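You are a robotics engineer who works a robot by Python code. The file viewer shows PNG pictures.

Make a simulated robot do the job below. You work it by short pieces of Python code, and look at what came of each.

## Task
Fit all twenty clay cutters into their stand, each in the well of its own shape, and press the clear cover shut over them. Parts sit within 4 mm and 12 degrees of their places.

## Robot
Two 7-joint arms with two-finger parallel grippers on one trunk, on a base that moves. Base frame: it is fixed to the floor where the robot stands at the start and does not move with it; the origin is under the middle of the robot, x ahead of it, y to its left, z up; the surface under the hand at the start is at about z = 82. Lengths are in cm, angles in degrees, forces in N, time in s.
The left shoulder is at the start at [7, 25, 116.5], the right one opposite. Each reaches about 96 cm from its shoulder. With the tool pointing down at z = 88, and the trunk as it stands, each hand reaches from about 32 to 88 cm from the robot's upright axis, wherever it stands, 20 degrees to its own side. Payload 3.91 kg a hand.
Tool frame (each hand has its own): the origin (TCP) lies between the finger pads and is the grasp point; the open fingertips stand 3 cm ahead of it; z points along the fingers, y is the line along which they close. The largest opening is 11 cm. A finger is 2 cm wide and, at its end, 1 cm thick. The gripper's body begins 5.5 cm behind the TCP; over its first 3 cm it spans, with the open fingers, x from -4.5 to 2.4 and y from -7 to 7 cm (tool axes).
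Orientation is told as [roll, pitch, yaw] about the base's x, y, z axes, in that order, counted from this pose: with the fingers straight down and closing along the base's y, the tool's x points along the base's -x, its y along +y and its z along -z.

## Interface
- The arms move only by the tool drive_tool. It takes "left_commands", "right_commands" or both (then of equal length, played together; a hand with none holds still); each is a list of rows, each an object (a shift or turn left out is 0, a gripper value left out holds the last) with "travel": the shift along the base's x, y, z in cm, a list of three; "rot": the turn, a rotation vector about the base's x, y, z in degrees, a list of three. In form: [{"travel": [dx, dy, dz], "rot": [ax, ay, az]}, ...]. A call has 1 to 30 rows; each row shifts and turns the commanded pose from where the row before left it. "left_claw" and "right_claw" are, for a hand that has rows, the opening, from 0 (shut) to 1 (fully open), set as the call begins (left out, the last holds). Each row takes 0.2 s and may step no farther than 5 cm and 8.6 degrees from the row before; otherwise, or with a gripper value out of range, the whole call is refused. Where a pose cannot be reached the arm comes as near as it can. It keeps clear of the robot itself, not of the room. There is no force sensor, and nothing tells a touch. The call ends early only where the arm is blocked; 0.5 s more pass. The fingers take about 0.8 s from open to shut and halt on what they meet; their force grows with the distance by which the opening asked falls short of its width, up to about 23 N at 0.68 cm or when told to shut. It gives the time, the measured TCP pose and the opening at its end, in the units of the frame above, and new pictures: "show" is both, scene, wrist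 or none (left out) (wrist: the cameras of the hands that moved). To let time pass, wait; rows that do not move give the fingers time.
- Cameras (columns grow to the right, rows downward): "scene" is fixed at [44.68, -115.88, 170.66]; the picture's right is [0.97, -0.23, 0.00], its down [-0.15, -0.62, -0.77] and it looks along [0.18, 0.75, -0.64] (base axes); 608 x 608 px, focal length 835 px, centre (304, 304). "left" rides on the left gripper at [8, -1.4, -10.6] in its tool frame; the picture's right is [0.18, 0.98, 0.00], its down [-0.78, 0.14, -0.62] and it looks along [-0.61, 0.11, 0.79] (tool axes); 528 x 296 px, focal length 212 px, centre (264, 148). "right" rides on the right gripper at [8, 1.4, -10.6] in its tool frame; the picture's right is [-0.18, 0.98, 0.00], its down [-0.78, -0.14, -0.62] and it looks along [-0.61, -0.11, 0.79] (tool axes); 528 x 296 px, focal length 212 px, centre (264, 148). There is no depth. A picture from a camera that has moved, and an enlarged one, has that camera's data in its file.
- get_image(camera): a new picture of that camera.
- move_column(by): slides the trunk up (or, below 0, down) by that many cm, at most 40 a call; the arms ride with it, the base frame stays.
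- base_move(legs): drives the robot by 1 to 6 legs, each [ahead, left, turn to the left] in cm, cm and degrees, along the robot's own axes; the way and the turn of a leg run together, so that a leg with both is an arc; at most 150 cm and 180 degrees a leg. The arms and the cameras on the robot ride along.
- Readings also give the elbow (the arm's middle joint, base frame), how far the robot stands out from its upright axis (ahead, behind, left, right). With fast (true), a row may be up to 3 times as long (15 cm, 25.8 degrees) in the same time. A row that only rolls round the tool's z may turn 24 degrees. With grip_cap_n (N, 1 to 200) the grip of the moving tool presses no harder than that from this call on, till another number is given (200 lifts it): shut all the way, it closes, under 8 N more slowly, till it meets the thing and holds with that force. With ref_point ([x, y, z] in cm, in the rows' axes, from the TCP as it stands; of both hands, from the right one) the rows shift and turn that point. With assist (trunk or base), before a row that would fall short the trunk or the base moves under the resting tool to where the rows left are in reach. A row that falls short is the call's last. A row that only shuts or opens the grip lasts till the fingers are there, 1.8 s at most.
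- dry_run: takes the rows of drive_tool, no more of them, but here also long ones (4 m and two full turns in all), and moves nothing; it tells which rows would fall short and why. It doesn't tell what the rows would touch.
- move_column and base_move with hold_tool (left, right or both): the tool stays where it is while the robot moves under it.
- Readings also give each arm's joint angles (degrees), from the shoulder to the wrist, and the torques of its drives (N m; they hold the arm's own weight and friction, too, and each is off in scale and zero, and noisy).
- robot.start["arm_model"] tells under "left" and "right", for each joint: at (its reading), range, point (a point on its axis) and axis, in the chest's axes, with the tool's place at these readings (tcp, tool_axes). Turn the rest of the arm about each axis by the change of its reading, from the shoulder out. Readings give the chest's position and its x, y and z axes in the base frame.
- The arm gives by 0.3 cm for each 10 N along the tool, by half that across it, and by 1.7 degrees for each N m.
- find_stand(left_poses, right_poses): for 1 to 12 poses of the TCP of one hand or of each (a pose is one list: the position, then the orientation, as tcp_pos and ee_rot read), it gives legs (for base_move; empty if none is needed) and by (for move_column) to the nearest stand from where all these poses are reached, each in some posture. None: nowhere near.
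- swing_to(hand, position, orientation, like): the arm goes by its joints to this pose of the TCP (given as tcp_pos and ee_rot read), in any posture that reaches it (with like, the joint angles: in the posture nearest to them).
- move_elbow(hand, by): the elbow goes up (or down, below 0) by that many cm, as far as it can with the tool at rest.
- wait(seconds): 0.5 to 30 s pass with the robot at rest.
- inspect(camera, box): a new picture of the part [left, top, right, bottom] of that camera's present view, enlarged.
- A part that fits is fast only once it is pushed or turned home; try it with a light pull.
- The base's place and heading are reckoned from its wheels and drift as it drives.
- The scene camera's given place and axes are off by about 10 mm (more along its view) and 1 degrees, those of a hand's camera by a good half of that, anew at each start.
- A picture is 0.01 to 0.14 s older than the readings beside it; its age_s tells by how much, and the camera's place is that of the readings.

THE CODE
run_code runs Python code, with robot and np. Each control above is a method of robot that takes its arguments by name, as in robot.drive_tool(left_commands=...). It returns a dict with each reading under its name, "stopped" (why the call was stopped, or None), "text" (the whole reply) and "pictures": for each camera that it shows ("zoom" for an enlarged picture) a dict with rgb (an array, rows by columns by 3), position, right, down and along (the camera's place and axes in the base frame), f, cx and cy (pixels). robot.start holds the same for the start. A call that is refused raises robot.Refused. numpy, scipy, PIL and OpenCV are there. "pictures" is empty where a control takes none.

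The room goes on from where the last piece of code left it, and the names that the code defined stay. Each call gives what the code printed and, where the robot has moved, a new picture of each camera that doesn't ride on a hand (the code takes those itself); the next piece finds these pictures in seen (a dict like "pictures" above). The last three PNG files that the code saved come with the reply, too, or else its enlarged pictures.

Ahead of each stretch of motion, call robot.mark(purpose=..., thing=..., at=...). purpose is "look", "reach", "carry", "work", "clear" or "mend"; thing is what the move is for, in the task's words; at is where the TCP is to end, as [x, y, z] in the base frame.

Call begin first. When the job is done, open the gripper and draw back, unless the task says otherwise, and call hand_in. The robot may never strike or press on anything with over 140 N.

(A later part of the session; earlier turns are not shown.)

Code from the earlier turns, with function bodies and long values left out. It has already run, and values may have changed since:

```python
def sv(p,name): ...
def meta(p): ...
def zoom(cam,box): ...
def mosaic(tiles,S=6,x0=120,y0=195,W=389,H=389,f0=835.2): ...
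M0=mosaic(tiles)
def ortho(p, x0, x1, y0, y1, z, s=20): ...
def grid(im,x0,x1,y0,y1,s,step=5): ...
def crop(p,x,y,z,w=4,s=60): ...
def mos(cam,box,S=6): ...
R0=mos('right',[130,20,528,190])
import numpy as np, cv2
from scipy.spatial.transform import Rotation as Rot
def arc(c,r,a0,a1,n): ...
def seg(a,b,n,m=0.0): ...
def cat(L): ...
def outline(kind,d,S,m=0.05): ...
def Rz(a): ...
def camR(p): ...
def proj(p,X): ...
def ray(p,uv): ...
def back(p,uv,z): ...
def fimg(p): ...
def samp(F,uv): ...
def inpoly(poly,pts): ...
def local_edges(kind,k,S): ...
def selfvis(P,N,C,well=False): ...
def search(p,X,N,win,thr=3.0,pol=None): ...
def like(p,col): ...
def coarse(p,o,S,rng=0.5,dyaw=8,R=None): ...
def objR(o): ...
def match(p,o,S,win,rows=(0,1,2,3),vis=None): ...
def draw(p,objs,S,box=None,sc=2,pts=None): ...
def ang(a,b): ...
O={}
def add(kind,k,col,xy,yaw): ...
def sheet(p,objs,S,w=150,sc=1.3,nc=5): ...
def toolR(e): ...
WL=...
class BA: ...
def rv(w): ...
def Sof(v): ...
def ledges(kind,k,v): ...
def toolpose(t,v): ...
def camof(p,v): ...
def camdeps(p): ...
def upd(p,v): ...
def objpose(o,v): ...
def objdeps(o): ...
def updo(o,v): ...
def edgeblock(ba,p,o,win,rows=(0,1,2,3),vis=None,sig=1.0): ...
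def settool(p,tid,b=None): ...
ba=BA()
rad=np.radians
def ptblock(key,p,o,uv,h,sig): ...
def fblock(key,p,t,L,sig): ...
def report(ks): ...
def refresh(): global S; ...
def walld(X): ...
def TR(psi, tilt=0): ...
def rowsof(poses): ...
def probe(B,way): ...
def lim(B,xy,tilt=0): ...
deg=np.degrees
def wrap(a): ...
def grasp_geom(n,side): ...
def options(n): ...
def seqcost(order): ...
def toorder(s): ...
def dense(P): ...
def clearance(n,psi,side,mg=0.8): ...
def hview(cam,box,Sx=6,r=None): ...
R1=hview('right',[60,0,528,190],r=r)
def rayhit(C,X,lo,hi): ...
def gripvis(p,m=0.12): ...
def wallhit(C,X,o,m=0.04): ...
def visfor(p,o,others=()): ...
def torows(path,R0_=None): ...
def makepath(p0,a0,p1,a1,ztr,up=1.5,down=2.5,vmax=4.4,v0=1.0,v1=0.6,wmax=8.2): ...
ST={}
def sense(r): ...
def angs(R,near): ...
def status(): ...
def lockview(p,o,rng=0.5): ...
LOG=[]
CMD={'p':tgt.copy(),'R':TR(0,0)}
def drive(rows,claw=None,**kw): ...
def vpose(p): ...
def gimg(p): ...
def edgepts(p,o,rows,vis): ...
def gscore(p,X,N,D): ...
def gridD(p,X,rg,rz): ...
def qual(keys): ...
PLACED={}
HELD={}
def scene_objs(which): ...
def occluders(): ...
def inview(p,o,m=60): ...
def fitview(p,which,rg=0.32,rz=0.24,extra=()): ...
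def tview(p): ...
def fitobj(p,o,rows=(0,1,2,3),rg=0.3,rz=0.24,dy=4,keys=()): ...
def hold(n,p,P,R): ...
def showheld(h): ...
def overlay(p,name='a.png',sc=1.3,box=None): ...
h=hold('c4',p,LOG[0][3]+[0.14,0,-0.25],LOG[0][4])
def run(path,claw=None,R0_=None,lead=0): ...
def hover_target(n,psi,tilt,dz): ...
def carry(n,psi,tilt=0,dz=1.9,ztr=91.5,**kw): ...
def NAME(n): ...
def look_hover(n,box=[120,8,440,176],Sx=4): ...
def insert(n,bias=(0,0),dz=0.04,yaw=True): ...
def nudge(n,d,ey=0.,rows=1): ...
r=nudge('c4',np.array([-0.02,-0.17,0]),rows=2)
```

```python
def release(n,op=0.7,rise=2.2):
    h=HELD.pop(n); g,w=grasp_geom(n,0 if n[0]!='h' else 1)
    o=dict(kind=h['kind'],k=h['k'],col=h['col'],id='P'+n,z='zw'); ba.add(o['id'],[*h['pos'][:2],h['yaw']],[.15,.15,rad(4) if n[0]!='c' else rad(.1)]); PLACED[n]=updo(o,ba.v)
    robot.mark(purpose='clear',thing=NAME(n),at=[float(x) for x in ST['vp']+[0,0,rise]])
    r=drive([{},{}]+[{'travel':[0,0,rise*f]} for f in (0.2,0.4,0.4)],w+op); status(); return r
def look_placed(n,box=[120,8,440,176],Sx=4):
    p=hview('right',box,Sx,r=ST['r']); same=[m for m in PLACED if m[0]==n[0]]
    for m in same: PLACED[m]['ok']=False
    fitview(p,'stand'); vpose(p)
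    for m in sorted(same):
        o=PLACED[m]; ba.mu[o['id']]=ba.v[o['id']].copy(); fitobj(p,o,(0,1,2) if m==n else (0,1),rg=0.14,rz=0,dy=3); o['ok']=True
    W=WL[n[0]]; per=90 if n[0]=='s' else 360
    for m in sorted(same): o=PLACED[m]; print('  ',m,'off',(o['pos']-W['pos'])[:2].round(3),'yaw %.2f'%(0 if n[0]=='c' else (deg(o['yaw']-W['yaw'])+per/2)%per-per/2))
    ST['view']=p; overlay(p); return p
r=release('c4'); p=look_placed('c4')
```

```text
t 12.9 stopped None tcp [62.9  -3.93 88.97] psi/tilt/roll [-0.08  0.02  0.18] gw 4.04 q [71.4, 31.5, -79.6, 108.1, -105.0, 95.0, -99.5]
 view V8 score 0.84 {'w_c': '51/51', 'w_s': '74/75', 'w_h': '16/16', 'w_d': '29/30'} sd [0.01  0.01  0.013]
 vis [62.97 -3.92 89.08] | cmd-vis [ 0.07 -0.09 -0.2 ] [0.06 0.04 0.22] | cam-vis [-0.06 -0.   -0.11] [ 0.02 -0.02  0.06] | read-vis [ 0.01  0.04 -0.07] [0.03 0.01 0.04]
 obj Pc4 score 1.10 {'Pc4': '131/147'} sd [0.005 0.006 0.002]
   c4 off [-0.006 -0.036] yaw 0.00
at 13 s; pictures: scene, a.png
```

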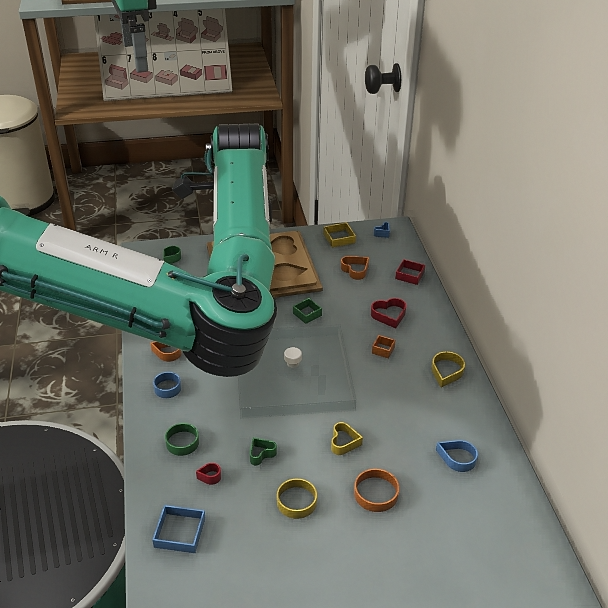

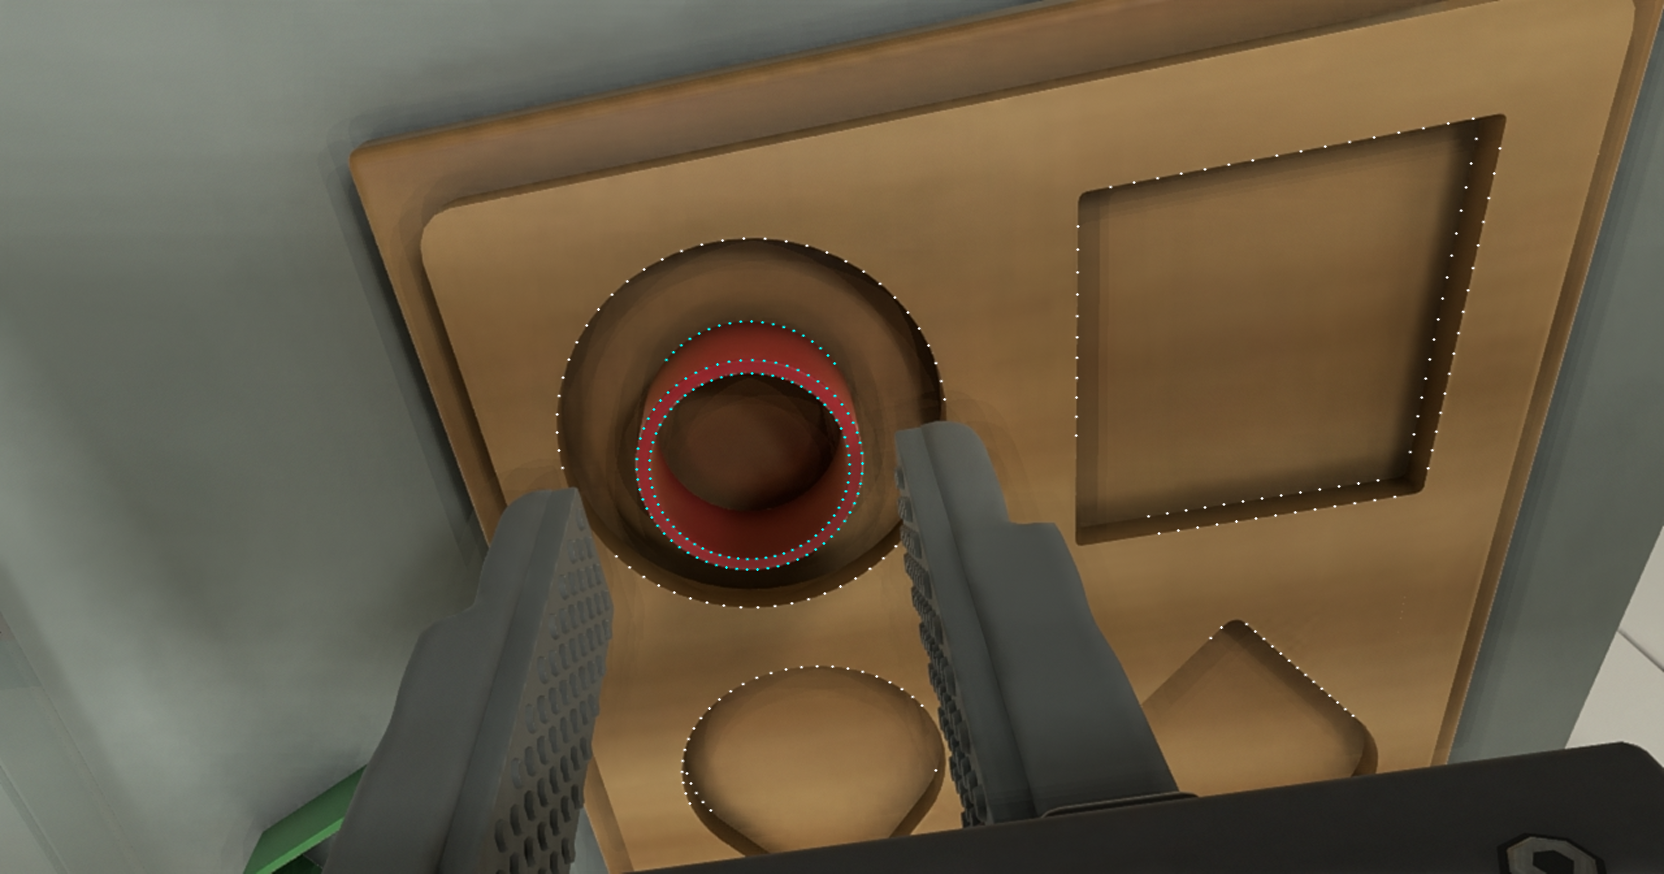

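```python
def tri(L):
    A=np.zeros((3,3)); b=np.zeros(3)
    for p,uv in L:
        upd(p,ba.v); d=ray(p,np.array(uv,float)); d/=np.linalg.norm(d); M=np.eye(3)-np.outer(d,d); A+=M; b+=M@p['position']
    return np.linalg.solve(A,b)
KNOB=tri([(M0,np.array([859,785])*2334/1932),(R1,np.array([978,431])/0.7),(R0,(1168,806))]); print('knob top',KNOB.round(2))
def start_pose():
    b=np.mean([l[1]-l[3] for l in LOG[-4:]],0); s=CMD['p']-b
    return s if np.linalg.norm(s-ST['vp'])<0.3 else ST['vp']
def ztravel(a,b,low):
    a=np.array(a[:2]);b=np.array(b[:2]); t=np.clip((KNOB[:2]-a)@(b-a)/((b-a)@(b-a)),0,1)
    return 93.2 if np.linalg.norm(a+t*(b-a)-KNOB[:2])<8.5 else low
def grasp_pose(n,psi,side=0,tilt=0):
    o=O[n]; g,w=grasp_geom(n,side); G=o['pos']+Rz(o['yaw'])@np.r_[g,0]; R=TR(psi,tilt)
    # lowest fingertip corner 0.8 above the cutter's foot; pad centred on the grasp point at 1.3 above the foot
    tipz=0.8+abs(np.sin(rad(tilt)))*0.85; zt_=R[:,2]; tip=G+[0,0,tipz]+zt_*np.r_[1,1,0]*(1.35-tipz)
    return tip-2.95*zt_,w
def reach(n,psi,side=0,tilt=0,mg=1.7,**kw):
    ST['side']=side; tg,w=grasp_pose(n,psi,side,tilt); s=start_pose(); ST['tg']=tg
    pth=makepath(s,ST['a'],tg,(psi,tilt),ztravel(s,tg,90.5),**{'up':0.3,'down':2.5,**kw})
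    robot.mark(purpose='reach',thing=NAME(n),at=[float(x) for x in tg])
    r=run(pth,w+mg,ST['vR'])
    p=hview('right',[170,40,390,176],4,r=r); fitview(p,'table'); vpose(p); ST['view']=p; print(' target-vis',(tg-ST['vp']).round(2)); overlay(p); return p
def close(n,cap=12):
    d=ST['tg']-ST['vp']; d=d if np.abs(d).max()>0.1 else np.zeros(3)
    robot.mark(purpose='reach',thing=NAME(n),at=[float(x) for x in ST['tg']])
    P,R=ST['vp']+d,ST['vR']
    r=drive([{'travel':[float(x) for x in d]},{},{},{}] if d.any() else [{}],0,grip_cap_n=cap); status(); print(' expected width %.2f'%grasp_geom(n,ST['side'])[1])
    p=hview('right',[170,40,390,176],4,r=r); ba.v[p['tid']][:]=np.r_[P-p['tp'],Rot.from_matrix(R@p['tR'].T).as_rotvec()]; upd(p,ba.v)
    h=hold(n,p,P,R); fitobj(p,h,dy=6); showheld(h); ST['vp']=P+[0,0,ba.v['zt'][0]-h['pos'][2]]*np.array([0,0,.5]); ST['view']=p; overlay(p,'b.png'); return p
def carry(n,psi,tilt=0,dz=1.85,**kw):
    tg,psi=hover_target(n,psi,tilt,dz); s=start_pose()
    pth=makepath(s,ST['a'],tg,(psi,tilt),ztravel(s,tg,90.8),**{'up':2.2,'down':1.0,**kw})
    robot.mark(purpose='carry',thing=NAME(n),at=[float(x) for x in tg-[0,0,dz]])
    return run(pth,None,ST['vR'])
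p=reach('c3',0)
```

```text
knob top [ 65.81 -26.83  86.28]
t 16.4 stopped None tcp [ 47.37 -25.4   85.88] psi/tilt/roll [-0.02 -0.02  0.22] gw 5.51 q [61.1, 72.0, -82.4, 140.4, -111.0, 83.9, -105.0]
 view V9 score 0.88 {'o_c3': '174/176', 'o_d2': '85/85'} sd [0.01  0.008 0.017]
 vis [ 47.35 -25.46  85.96] | cmd-vis [ 0.06 -0.26 -0.33] [-0.12 -0.04  0.33] | cam-vis [ 0.02  0.06 -0.08] [ 0.03 -0.06  0.1 ] | read-vis [-0.09 -0.    0.03] [0.02 0.02 0.02]
 target-vis [-0.01 -0.16 -0.17]
at 16 s; pictures: scene, a.png
```

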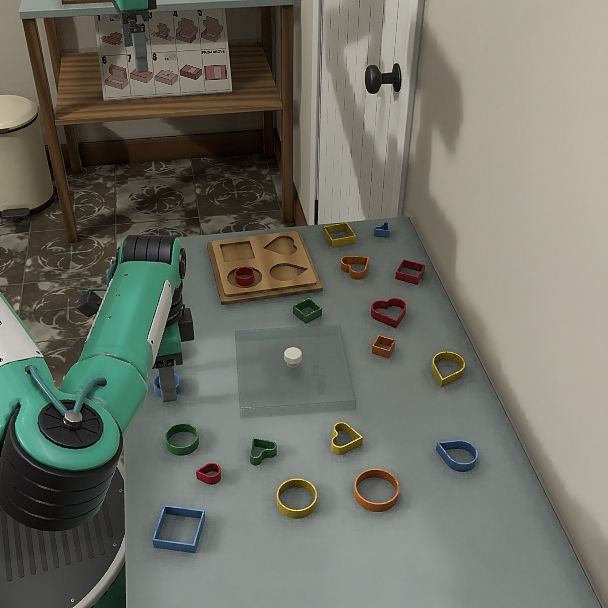

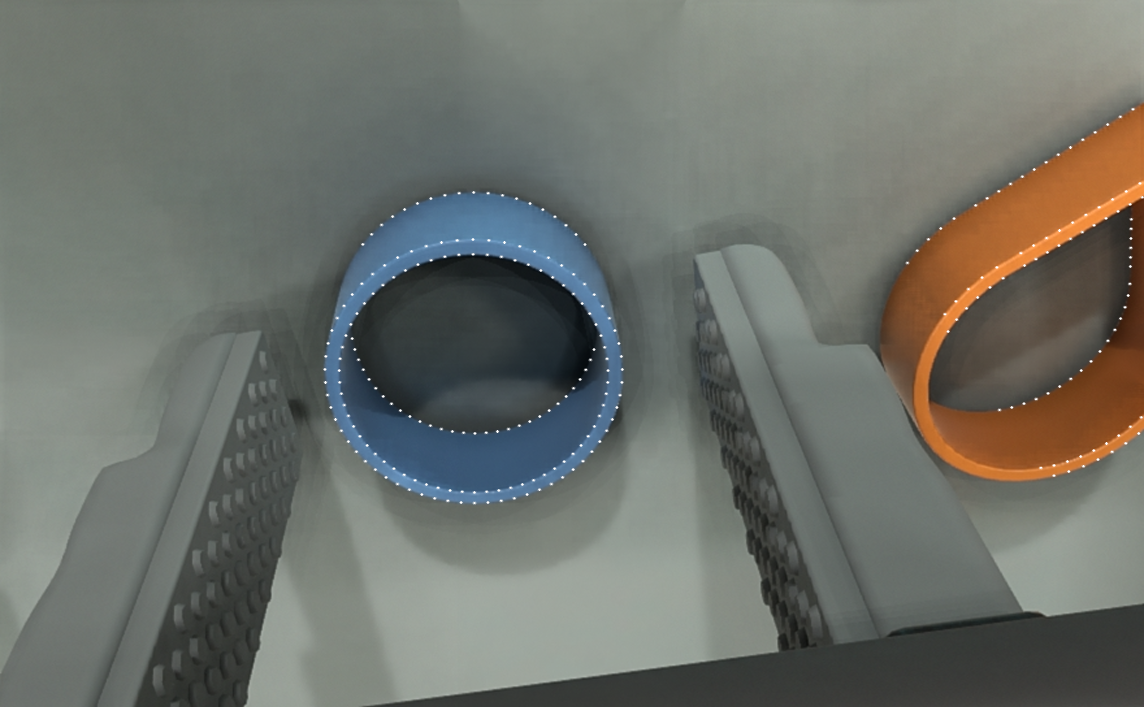

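```python
def close(n,cap=12,gain=0.6):
    d=ST['tg']-ST['vp']; d=d*gain if np.abs(d).max()>0.12 else np.zeros(3)
    robot.mark(purpose='reach',thing=NAME(n),at=[float(x) for x in ST['tg']])
    P,R=ST['vp']+d,ST['vR']
    r=drive([{'travel':[float(x) for x in d]},{},{},{}] if d.any() else [{}],0,grip_cap_n=cap); status(); print(' expected width %.2f'%grasp_geom(n,ST['side'])[1], 'corr',d.round(2))
    p=hview('right',[170,40,390,176],4,r=r)
    h=hold(n,p,P,R); fitobj(p,h,dy=6); keep=p['shown']; c=fitview(p,'table'); p['shown']=p.get('shown',[])+[dict(updo(h,ba.v),rows=(0,1,2,3),dc=(0,255,255))]; showheld(h)
    if c is not None and c[:3].max()<0.05: vpose(p)
    else: ST['vp']=np.r_[P[:2],P[2]*0+toolpose(p,ba.v)[0][2]+ba.v['zt'][0]-h['pos'][2]]
    ST['view']=p; overlay(p,'b.png'); return p
p=close('c3')
assert abs(ST['gw']-3.89)<0.15
r=carry('c3',0); p=look_hover('c3')
```

```text
t 17.4 stopped None tcp [ 47.29 -25.58  85.78] psi/tilt/roll [ 0.11  0.14 -0.01] gw 3.85 q [60.8, 72.3, -82.5, 140.5, -111.5, 83.7, -105.4]
 expected width 3.89 corr [-0.01 -0.09 -0.1 ]
 obj Hc3V10 score 1.10 {'Hc3V10': '161/167'} sd [0.019 0.008 0.03 ]
 view V10 score 0.96 {'o_d2': '120/121'} sd [0.034 0.015 0.044]
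 in hand [-0.101  0.001  3.783] [-0.26  0.12  0.  ] world [ 47.383 -25.588  82.034] up [-0.07 -0.06] yaw -2.10
 vis [ 47.27 -25.59  85.82] | cmd-vis [ 0.13 -0.23 -0.29] [0.07 0.15 0.1 ] | cam-vis [ 0.01  0.01 -0.04] [-0.   -0.02 -0.01] | read-vis [-0.01 -0.04  0.01] [0.01 0.11 0.08]
t 20.6 stopped None tcp [62.7  -3.98 88.5 ] psi/tilt/roll [0.27 0.   0.07] gw 3.86 q [70.8, 31.5, -79.6, 108.2, -105.7, 95.0, -99.7]
 obj Hc3V11 score 1.12 {'Hc3V11': '156/166'} sd [0.019 0.008 0.029]
 view V11 score 0.79 {'w_c': '29/29', 'w_s': '75/75', 'w_h': '14/14', 'w_d': '23/23', 'Pc4': '34/37'} sd [0.008 0.009 0.012]
 vis [62.81 -4.02 88.58] | cmd-vis [ 0.1   0.02 -0.17] [ 0.13  0.14 -0.08] | cam-vis [-0.11  0.04 -0.08] [ 0.13 -0.02  0.09] | read-vis [-0.06  0.02 -0.06] [-0.04  0.08  0.02]
 in hand [-0.09   0.012  3.763] [-0.28  0.41 -0.  ] world [62.899 -4.013 84.819] up [ 0.35 -0.03] yaw -2.05
 held - well [-0.035 -0.196  1.793] yaw 0.00
at 21 s; pictures: scene, b.png, a.png
```

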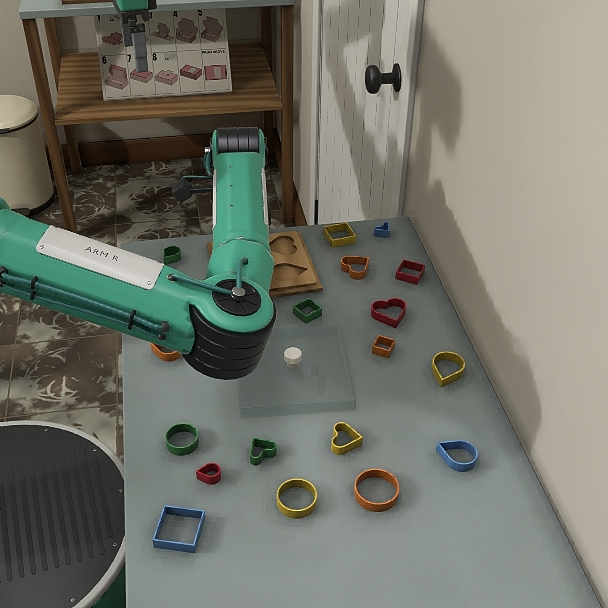

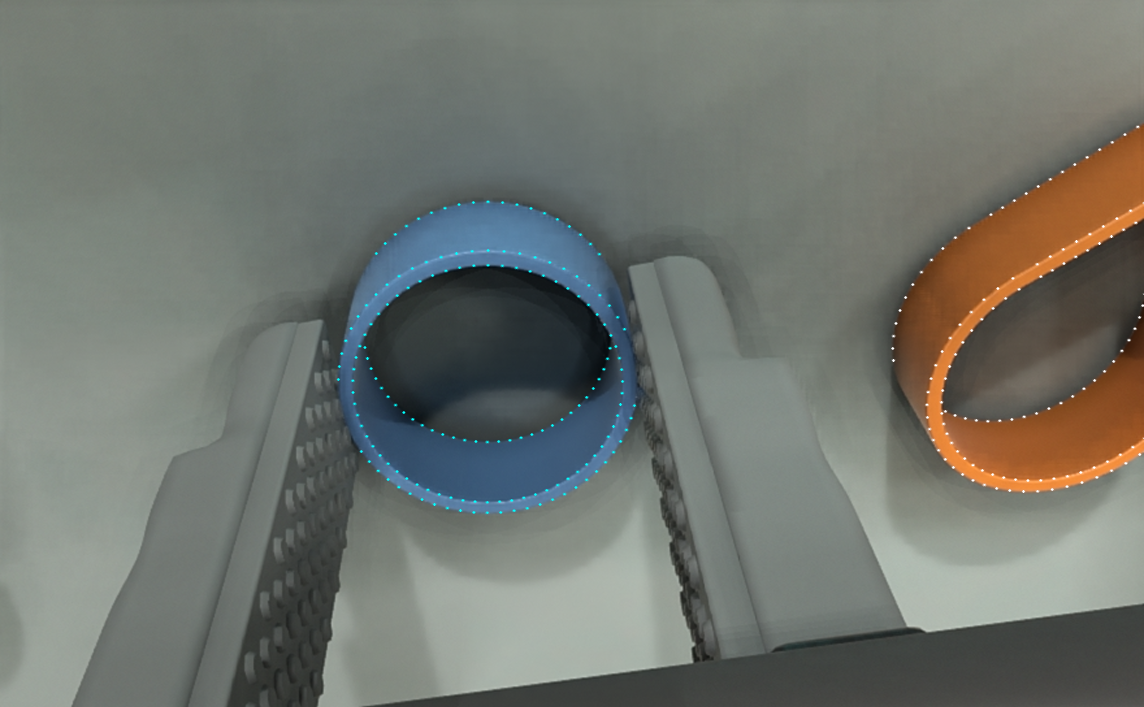

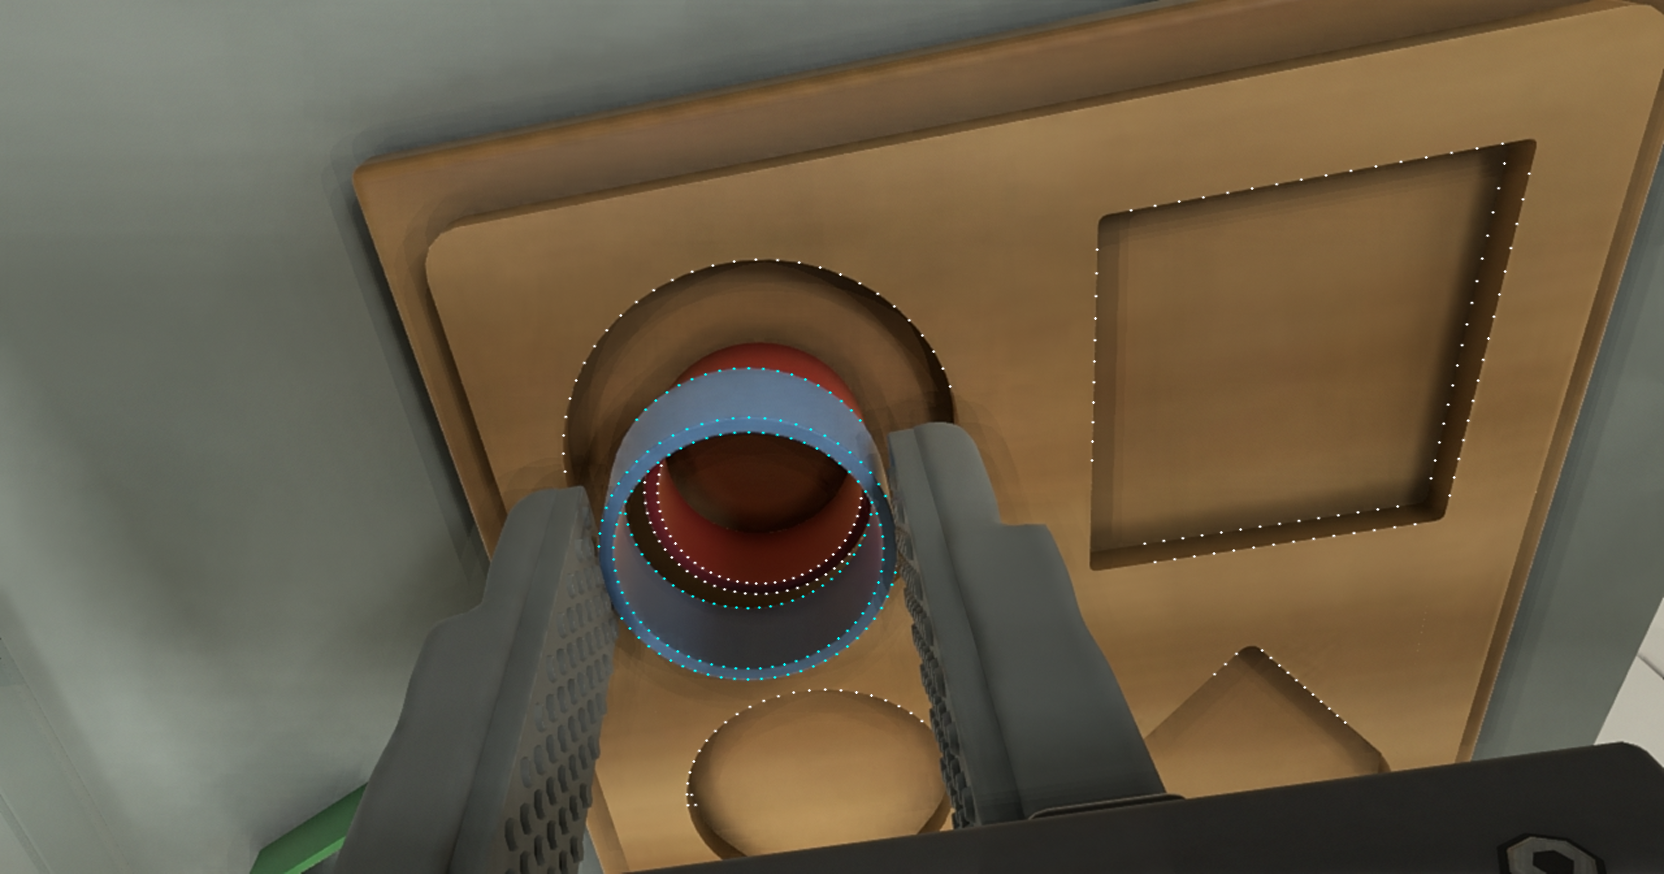

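```python
r=nudge('c3',np.array([0.02,0.06,-0.12]),rows=2); p=look_hover('c3')
```

```text
t 21.1 stopped None tcp [62.81 -4.12 88.56] psi/tilt/roll [0.14 0.05 0.03] gw 3.86 q [70.7, 31.5, -79.6, 108.2, -105.7, 94.9, -99.7]
 obj Hc3V12 score 1.12 {'Hc3V12': '153/166'} sd [0.019 0.008 0.029]
 view V12 score 0.79 {'w_c': '28/28', 'w_s': '77/79', 'w_h': '13/13', 'w_d': '23/23', 'Pc4': '29/35'} sd [0.008 0.009 0.012]
 vis [62.8  -4.03 88.55] | cmd-vis [ 0.14  0.1  -0.26] [ 0.16  0.12 -0.06] | cam-vis [ 0.02 -0.09  0.01] [ 0.13 -0.08 -0.02] | read-vis [-0.02  0.02 -0.05] [-0.01  0.07  0.04]
 in hand [-0.088  0.013  3.759] [-0.27  0.45 -0.  ] world [62.882 -4.025 84.789] up [0.41 0.01] yaw -2.06
 held - well [-0.052 -0.208  1.763] yaw 0.00
at 21 s; pictures: scene, a.png
```

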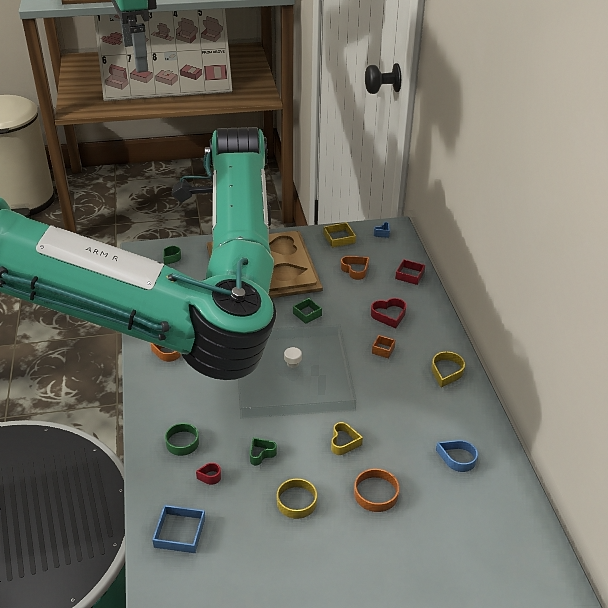

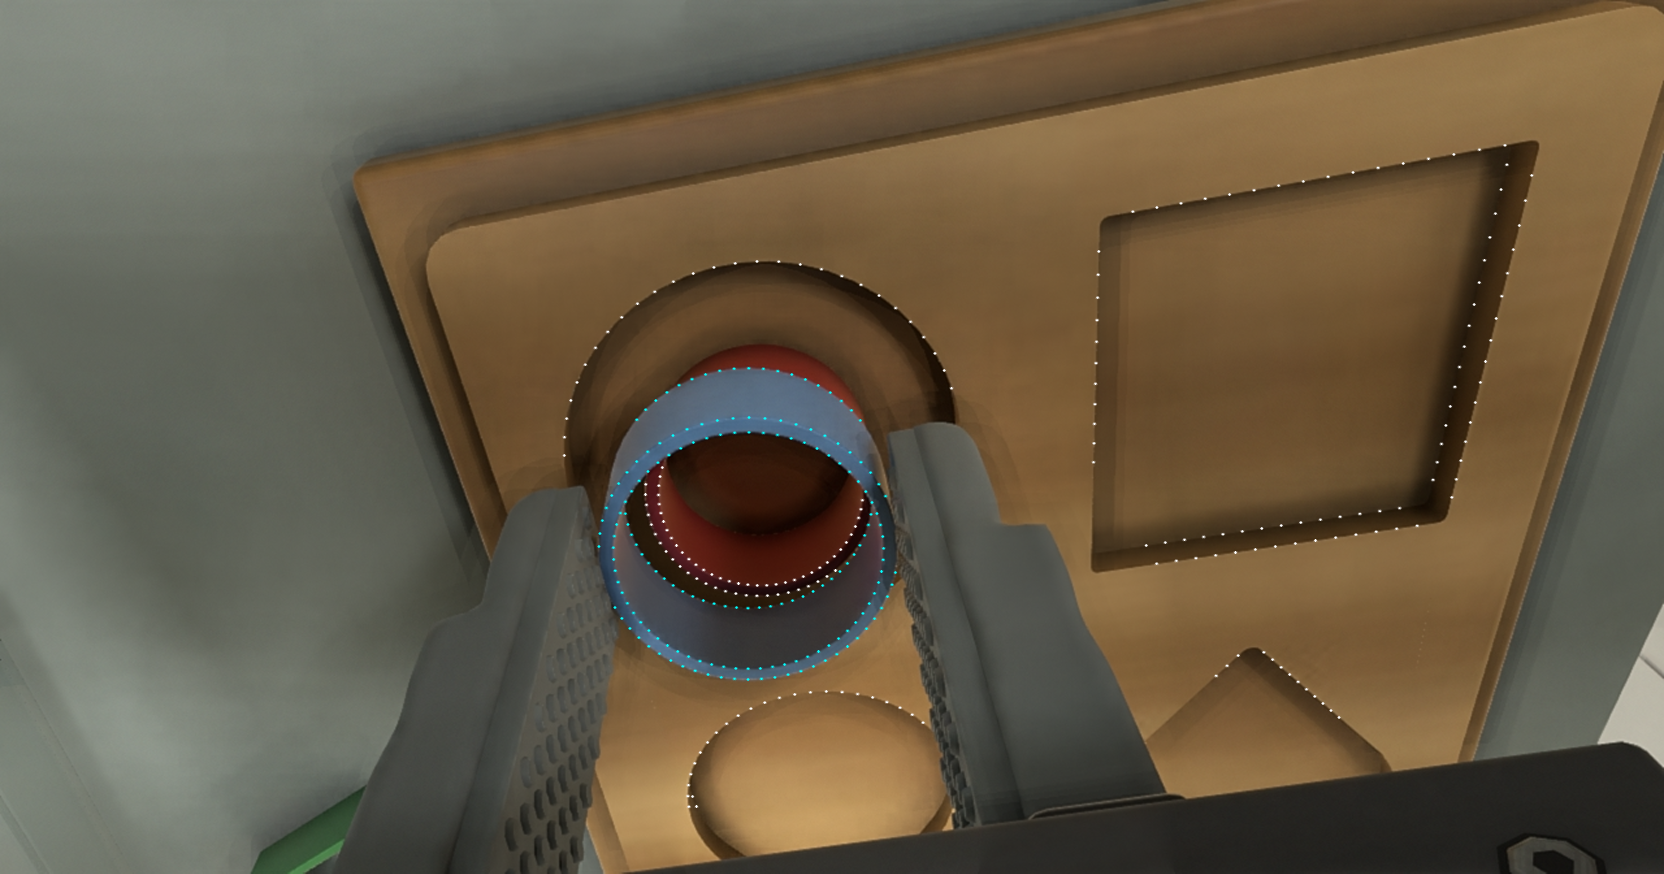

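```python
r=robot.wait(seconds=1.0); r['pictures']=robot.get_image(camera='right')['pictures']; sense(r); status(); p=look_hover('c3'); print(r['right_joint torques'])
```

```text
t 22.1 stopped None tcp [62.8  -4.12 88.55] psi/tilt/roll [0.15 0.04 0.04] gw 3.86 q [70.7, 31.5, -79.6, 108.3, -105.7, 94.9, -99.7]
 obj Hc3V13 score 1.13 {'Hc3V13': '155/167'} sd [0.019 0.008 0.029]
 view V13 score 0.81 {'w_c': '29/29', 'w_s': '76/78', 'w_h': '13/13', 'w_d': '23/25', 'Pc4': '27/31'} sd [0.008 0.009 0.012]
 vis [62.77 -4.03 88.5 ] | cmd-vis [ 0.16  0.1  -0.21] [ 0.14  0.12 -0.07] | cam-vis [ 0.03 -0.09  0.05] [ 0.11 -0.08 -0.02] | read-vis [ 0.01  0.02 -0.  ] [-0.03  0.06  0.03]
 in hand [-0.085  0.012  3.757] [-0.22  0.5  -0.  ] world [62.855 -4.025 84.745] up [0.46 0.03] yaw -2.05
 held - well [-0.078 -0.207  1.719] yaw 0.00
[14.37, 2.17, 6.79, 2.58, 0.1, 0.01, 0.11]
at 22 s; pictures: scene, a.png
```

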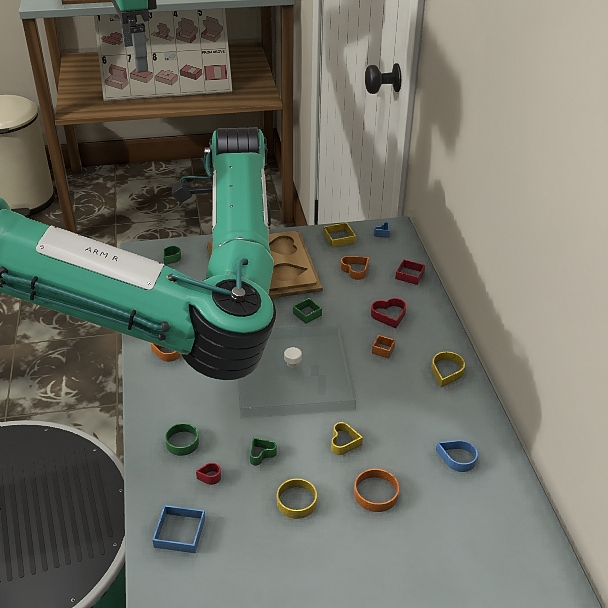

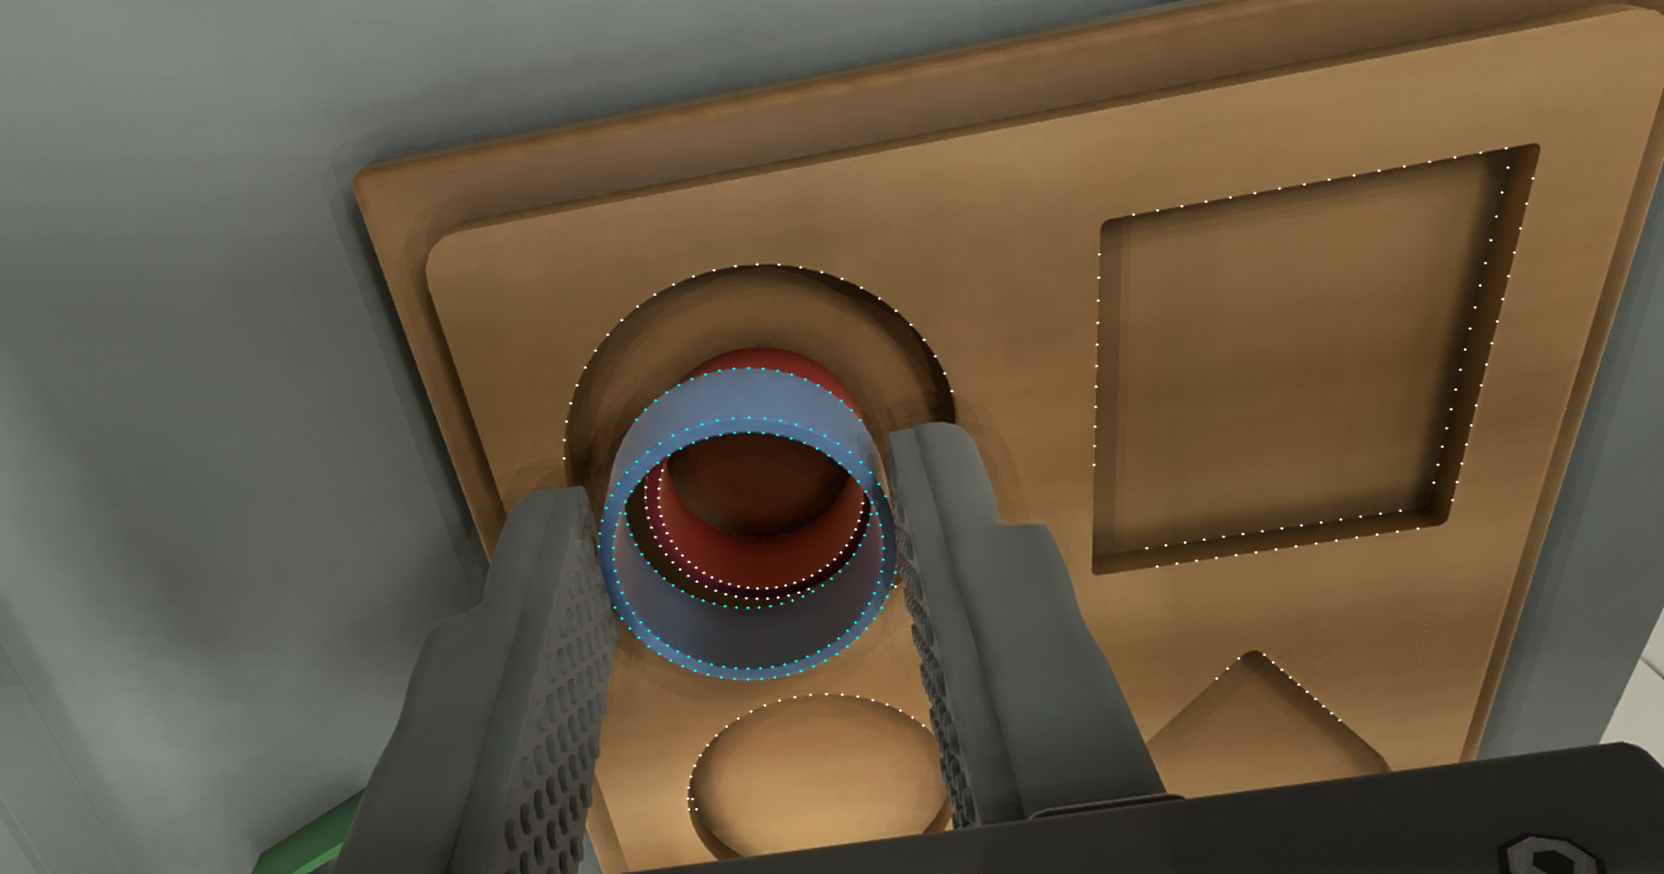

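```python
r=nudge('c3',np.array([0.06,0.16,0.0]),rows=2); p=look_hover('c3'); print(r['right_joint torques'],r['chest position'],r['robot x, y, heading'])
```

```text
t 23.0 stopped None tcp [62.77 -3.73 88.43] psi/tilt/roll [0.18 0.07 0.08] gw 3.86 q [70.7, 31.2, -79.7, 107.9, -105.9, 94.9, -99.7]
 obj Hc3V14 score 1.09 {'Hc3V14': '149/166'} sd [0.019 0.008 0.029]
 view V14 score 0.81 {'w_c': '27/28', 'w_s': '77/79', 'w_h': '12/12', 'w_d': '24/25', 'Pc4': '43/43'} sd [0.008 0.008 0.011]
 vis [62.87 -3.8  88.39] | cmd-vis [ 0.12  0.02 -0.1 ] [ 0.14  0.15 -0.09] | cam-vis [-0.11  0.07  0.04] [ 0.14 -0.08 -0.01] | read-vis [-0.   -0.07  0.16] [-0.03  0.09  0.02]
 in hand [-0.085  0.014  3.753] [-0.31  0.44 -0.  ] world [62.959 -3.788 84.635] up [ 0.37 -0.06] yaw -2.04
 held - well [0.025 0.029 1.609] yaw 0.00
[14.77, 2.78, 6.67, 2.55, 0.06, 0.14, 0.15] [10.03, -0.26, 116.2] [9.78, -0.42, 6.1]
at 23 s; pictures: scene, a.png
```

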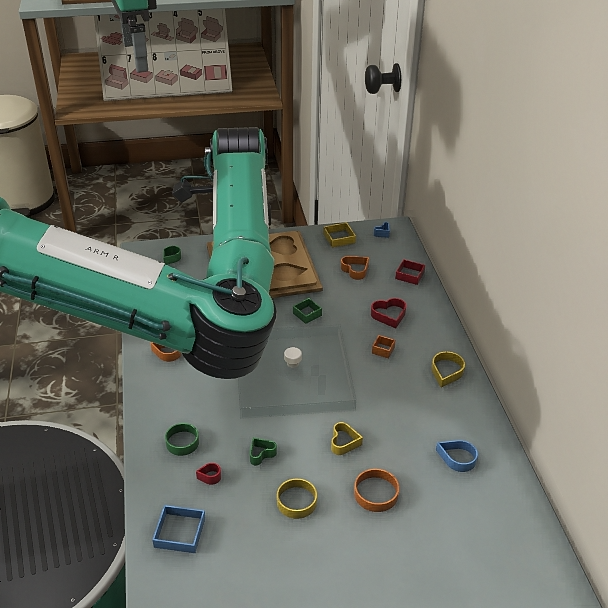

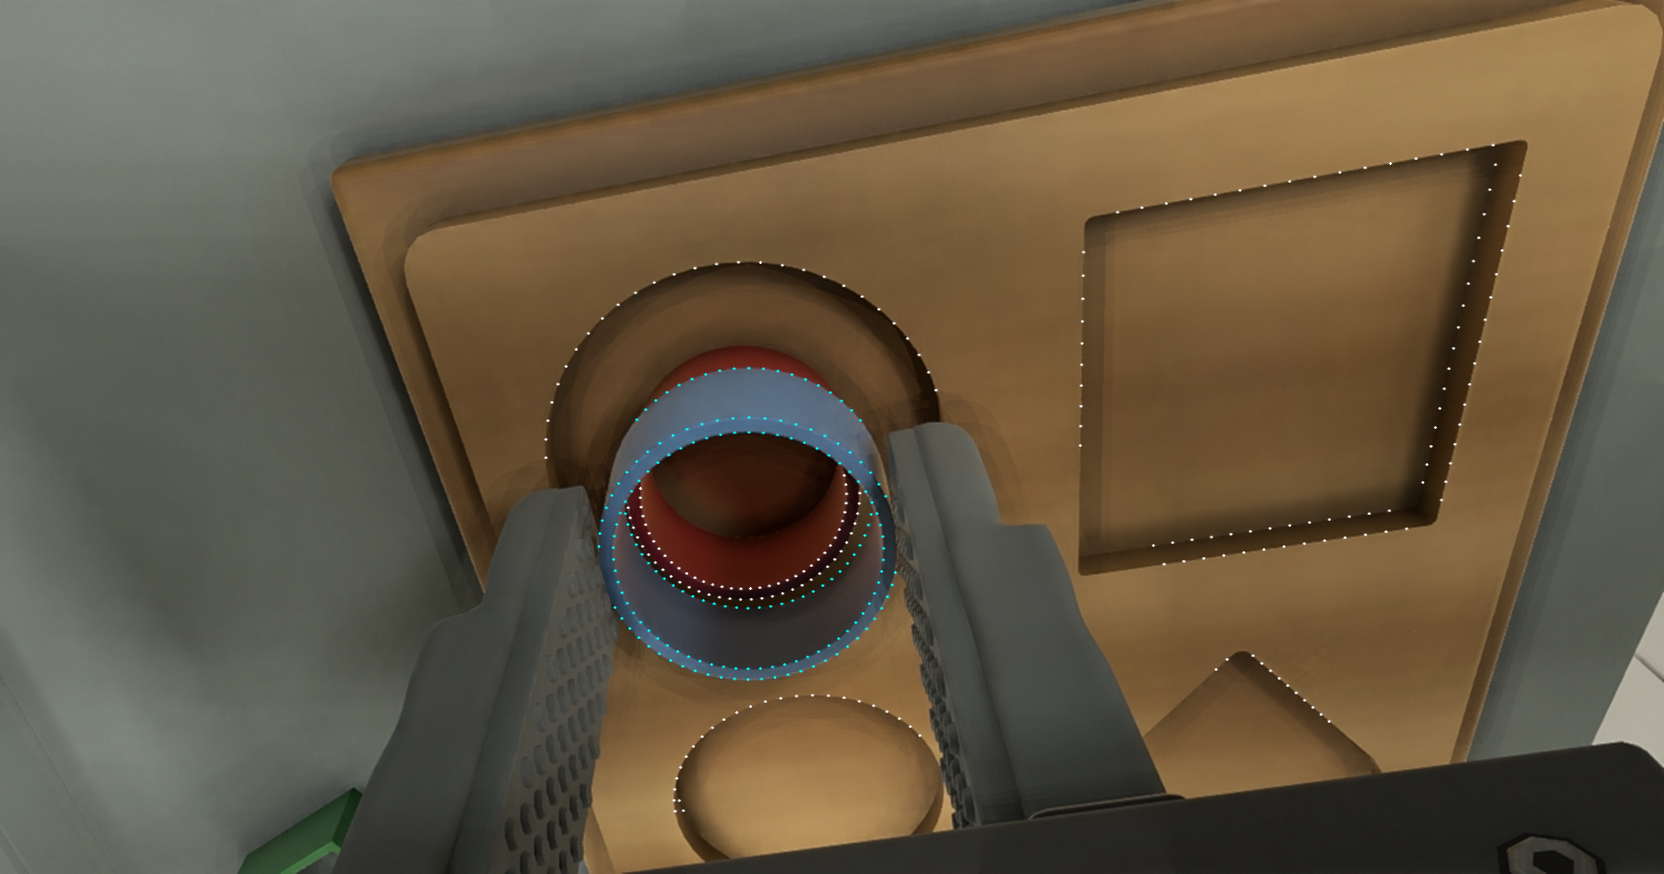

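```python
r=nudge('c3',np.array([-0.01,-0.04,-0.5]),rows=3); p=look_hover('c3'); print(r['right_joint torques'],r['chest position'],r['robot x, y, heading'])
```

```text
t 23.8 stopped None tcp [62.8  -3.97 87.86] psi/tilt/roll [ 0.19  0.09 -0.03] gw 3.86 q [70.4, 31.3, -80.0, 107.9, -106.2, 94.5, -99.8]
 obj Hc3V15 score 1.11 {'Hc3V15': '141/162'} sd [0.019 0.009 0.029]
 view V15 score 0.75 {'w_c': '27/28', 'w_s': '75/77', 'w_h': '10/10', 'w_d': '22/22', 'Pc4': '21/55'} sd [0.007 0.008 0.013]
 vis [62.83 -3.89 87.98] | cmd-vis [ 0.15  0.07 -0.19] [ 0.02  0.21 -0.11] | cam-vis [-0.03 -0.08 -0.12] [-0.07 -0.03 -0.01] | read-vis [ 0.    0.1  -0.07] [-0.15  0.16 -0.  ]
 in hand [-0.083  0.014  3.75 ] [-0.28  0.5  -0.  ] world [62.916 -3.868 84.228] up [ 0.36 -0.14] yaw -2.02
 held - well [-0.018 -0.051  1.202] yaw 0.00
[14.24, 2.73, 6.63, 2.92, 0.1, -0.07, 0.08] [10.02, -0.26, 116.2] [9.78, -0.42, 6.1]
at 24 s; pictures: scene, a.png
```

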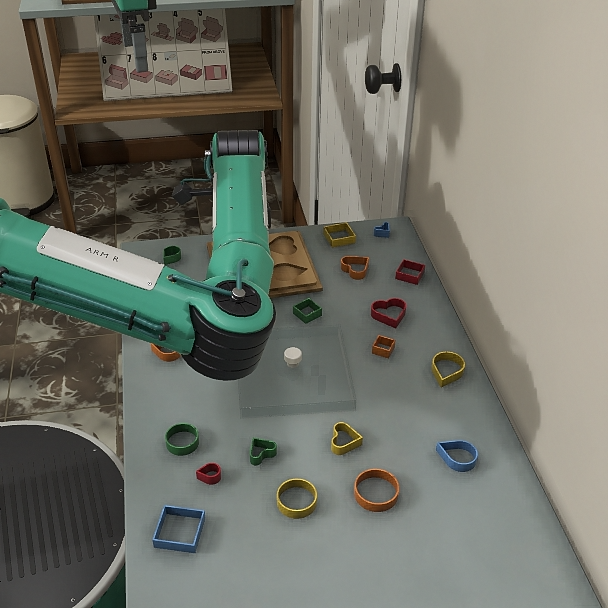

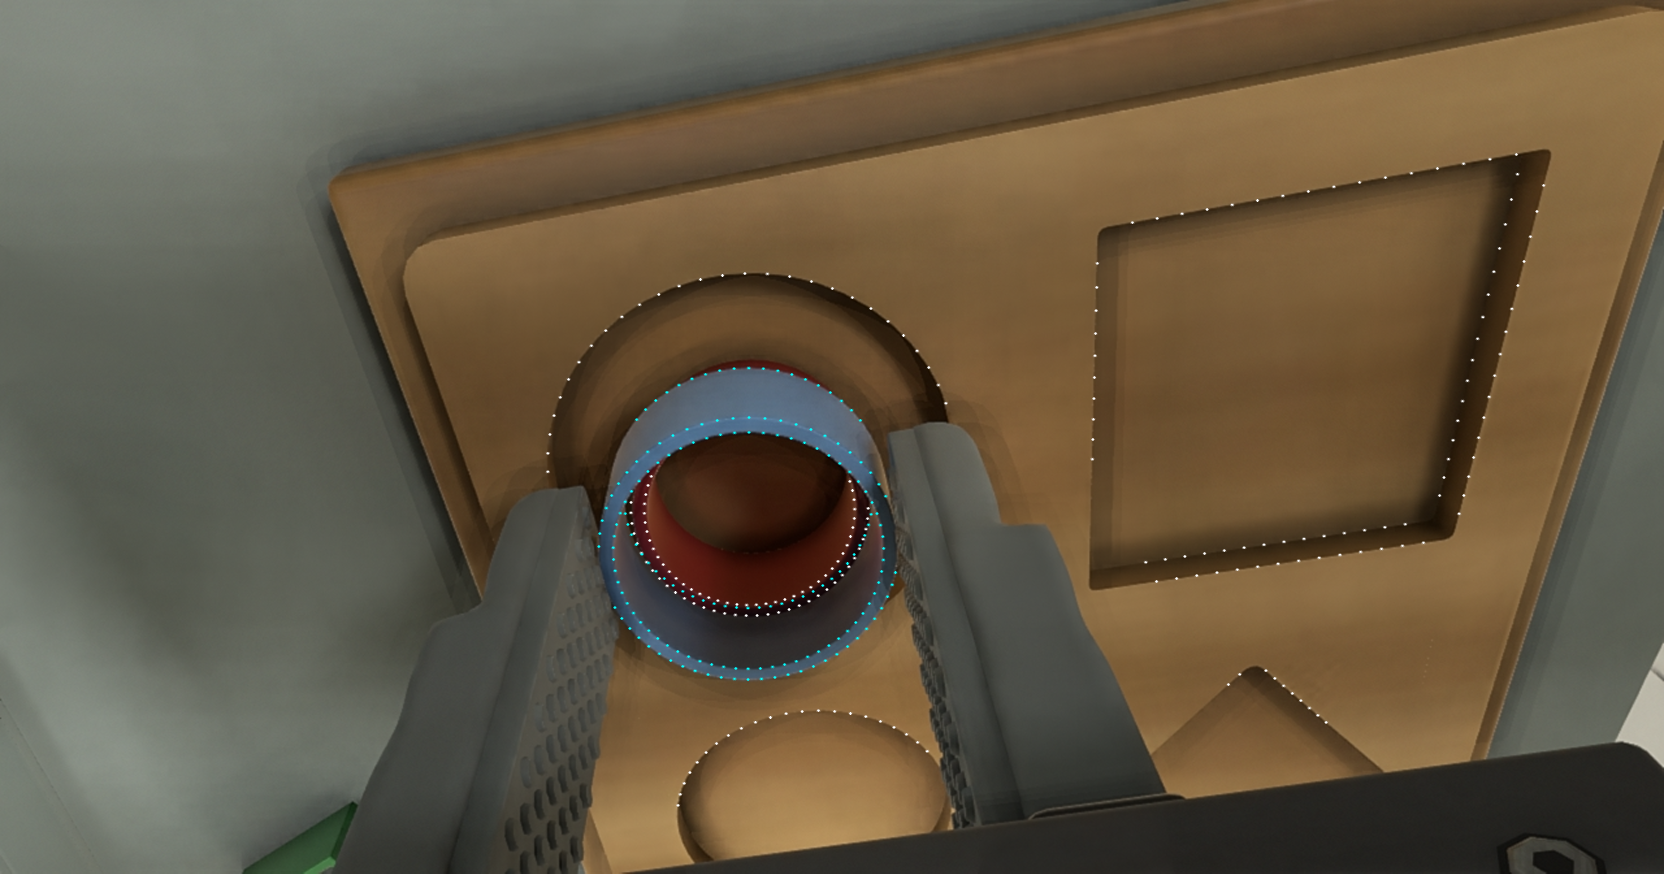

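```python
r=nudge('c3',np.array([0.0,0.0,-1.12]),rows=4); p=look_hover('c3'); print(r['right_joint torques'],r['chest position'],r['robot x, y, heading'])
```

```text
t 24.9 stopped None tcp [62.76 -3.69 86.73] psi/tilt/roll [0.16 0.03 0.02] gw 3.85 q [69.6, 31.0, -80.6, 107.2, -107.3, 93.6, -100.0]
 obj Hc3V16 score 1.06 {'Hc3V16': '136/145'} sd [0.019 0.01  0.027]
 view V16 score 0.72 {'w_c': '40/40', 'w_s': '72/73', 'w_h': '4/4', 'w_d': '16/16', 'Pc4': '21/70'} sd [0.006 0.007 0.012]
 vis [62.86 -3.72 86.8 ] | cmd-vis [ 0.13 -0.1  -0.12] [-0.01  0.15 -0.1 ] | cam-vis [-0.1   0.02 -0.06] [-0.06 -0.02 -0.03] | read-vis [ 0.05 -0.01 -0.02] [-0.18  0.1   0.01]
 in hand [-0.085  0.011  3.74 ] [-0.17  0.25 -0.  ] world [62.942 -3.702 83.057] up [ 0.17 -0.07] yaw -2.03
 held - well [0.008 0.116 0.03 ] yaw 0.00
[14.6, 2.04, 6.41, 2.89, 0.03, 0.02, 0.12] [10.03, -0.26, 116.2] [9.78, -0.42, 6.1]
at 25 s; pictures: scene, a.png
```

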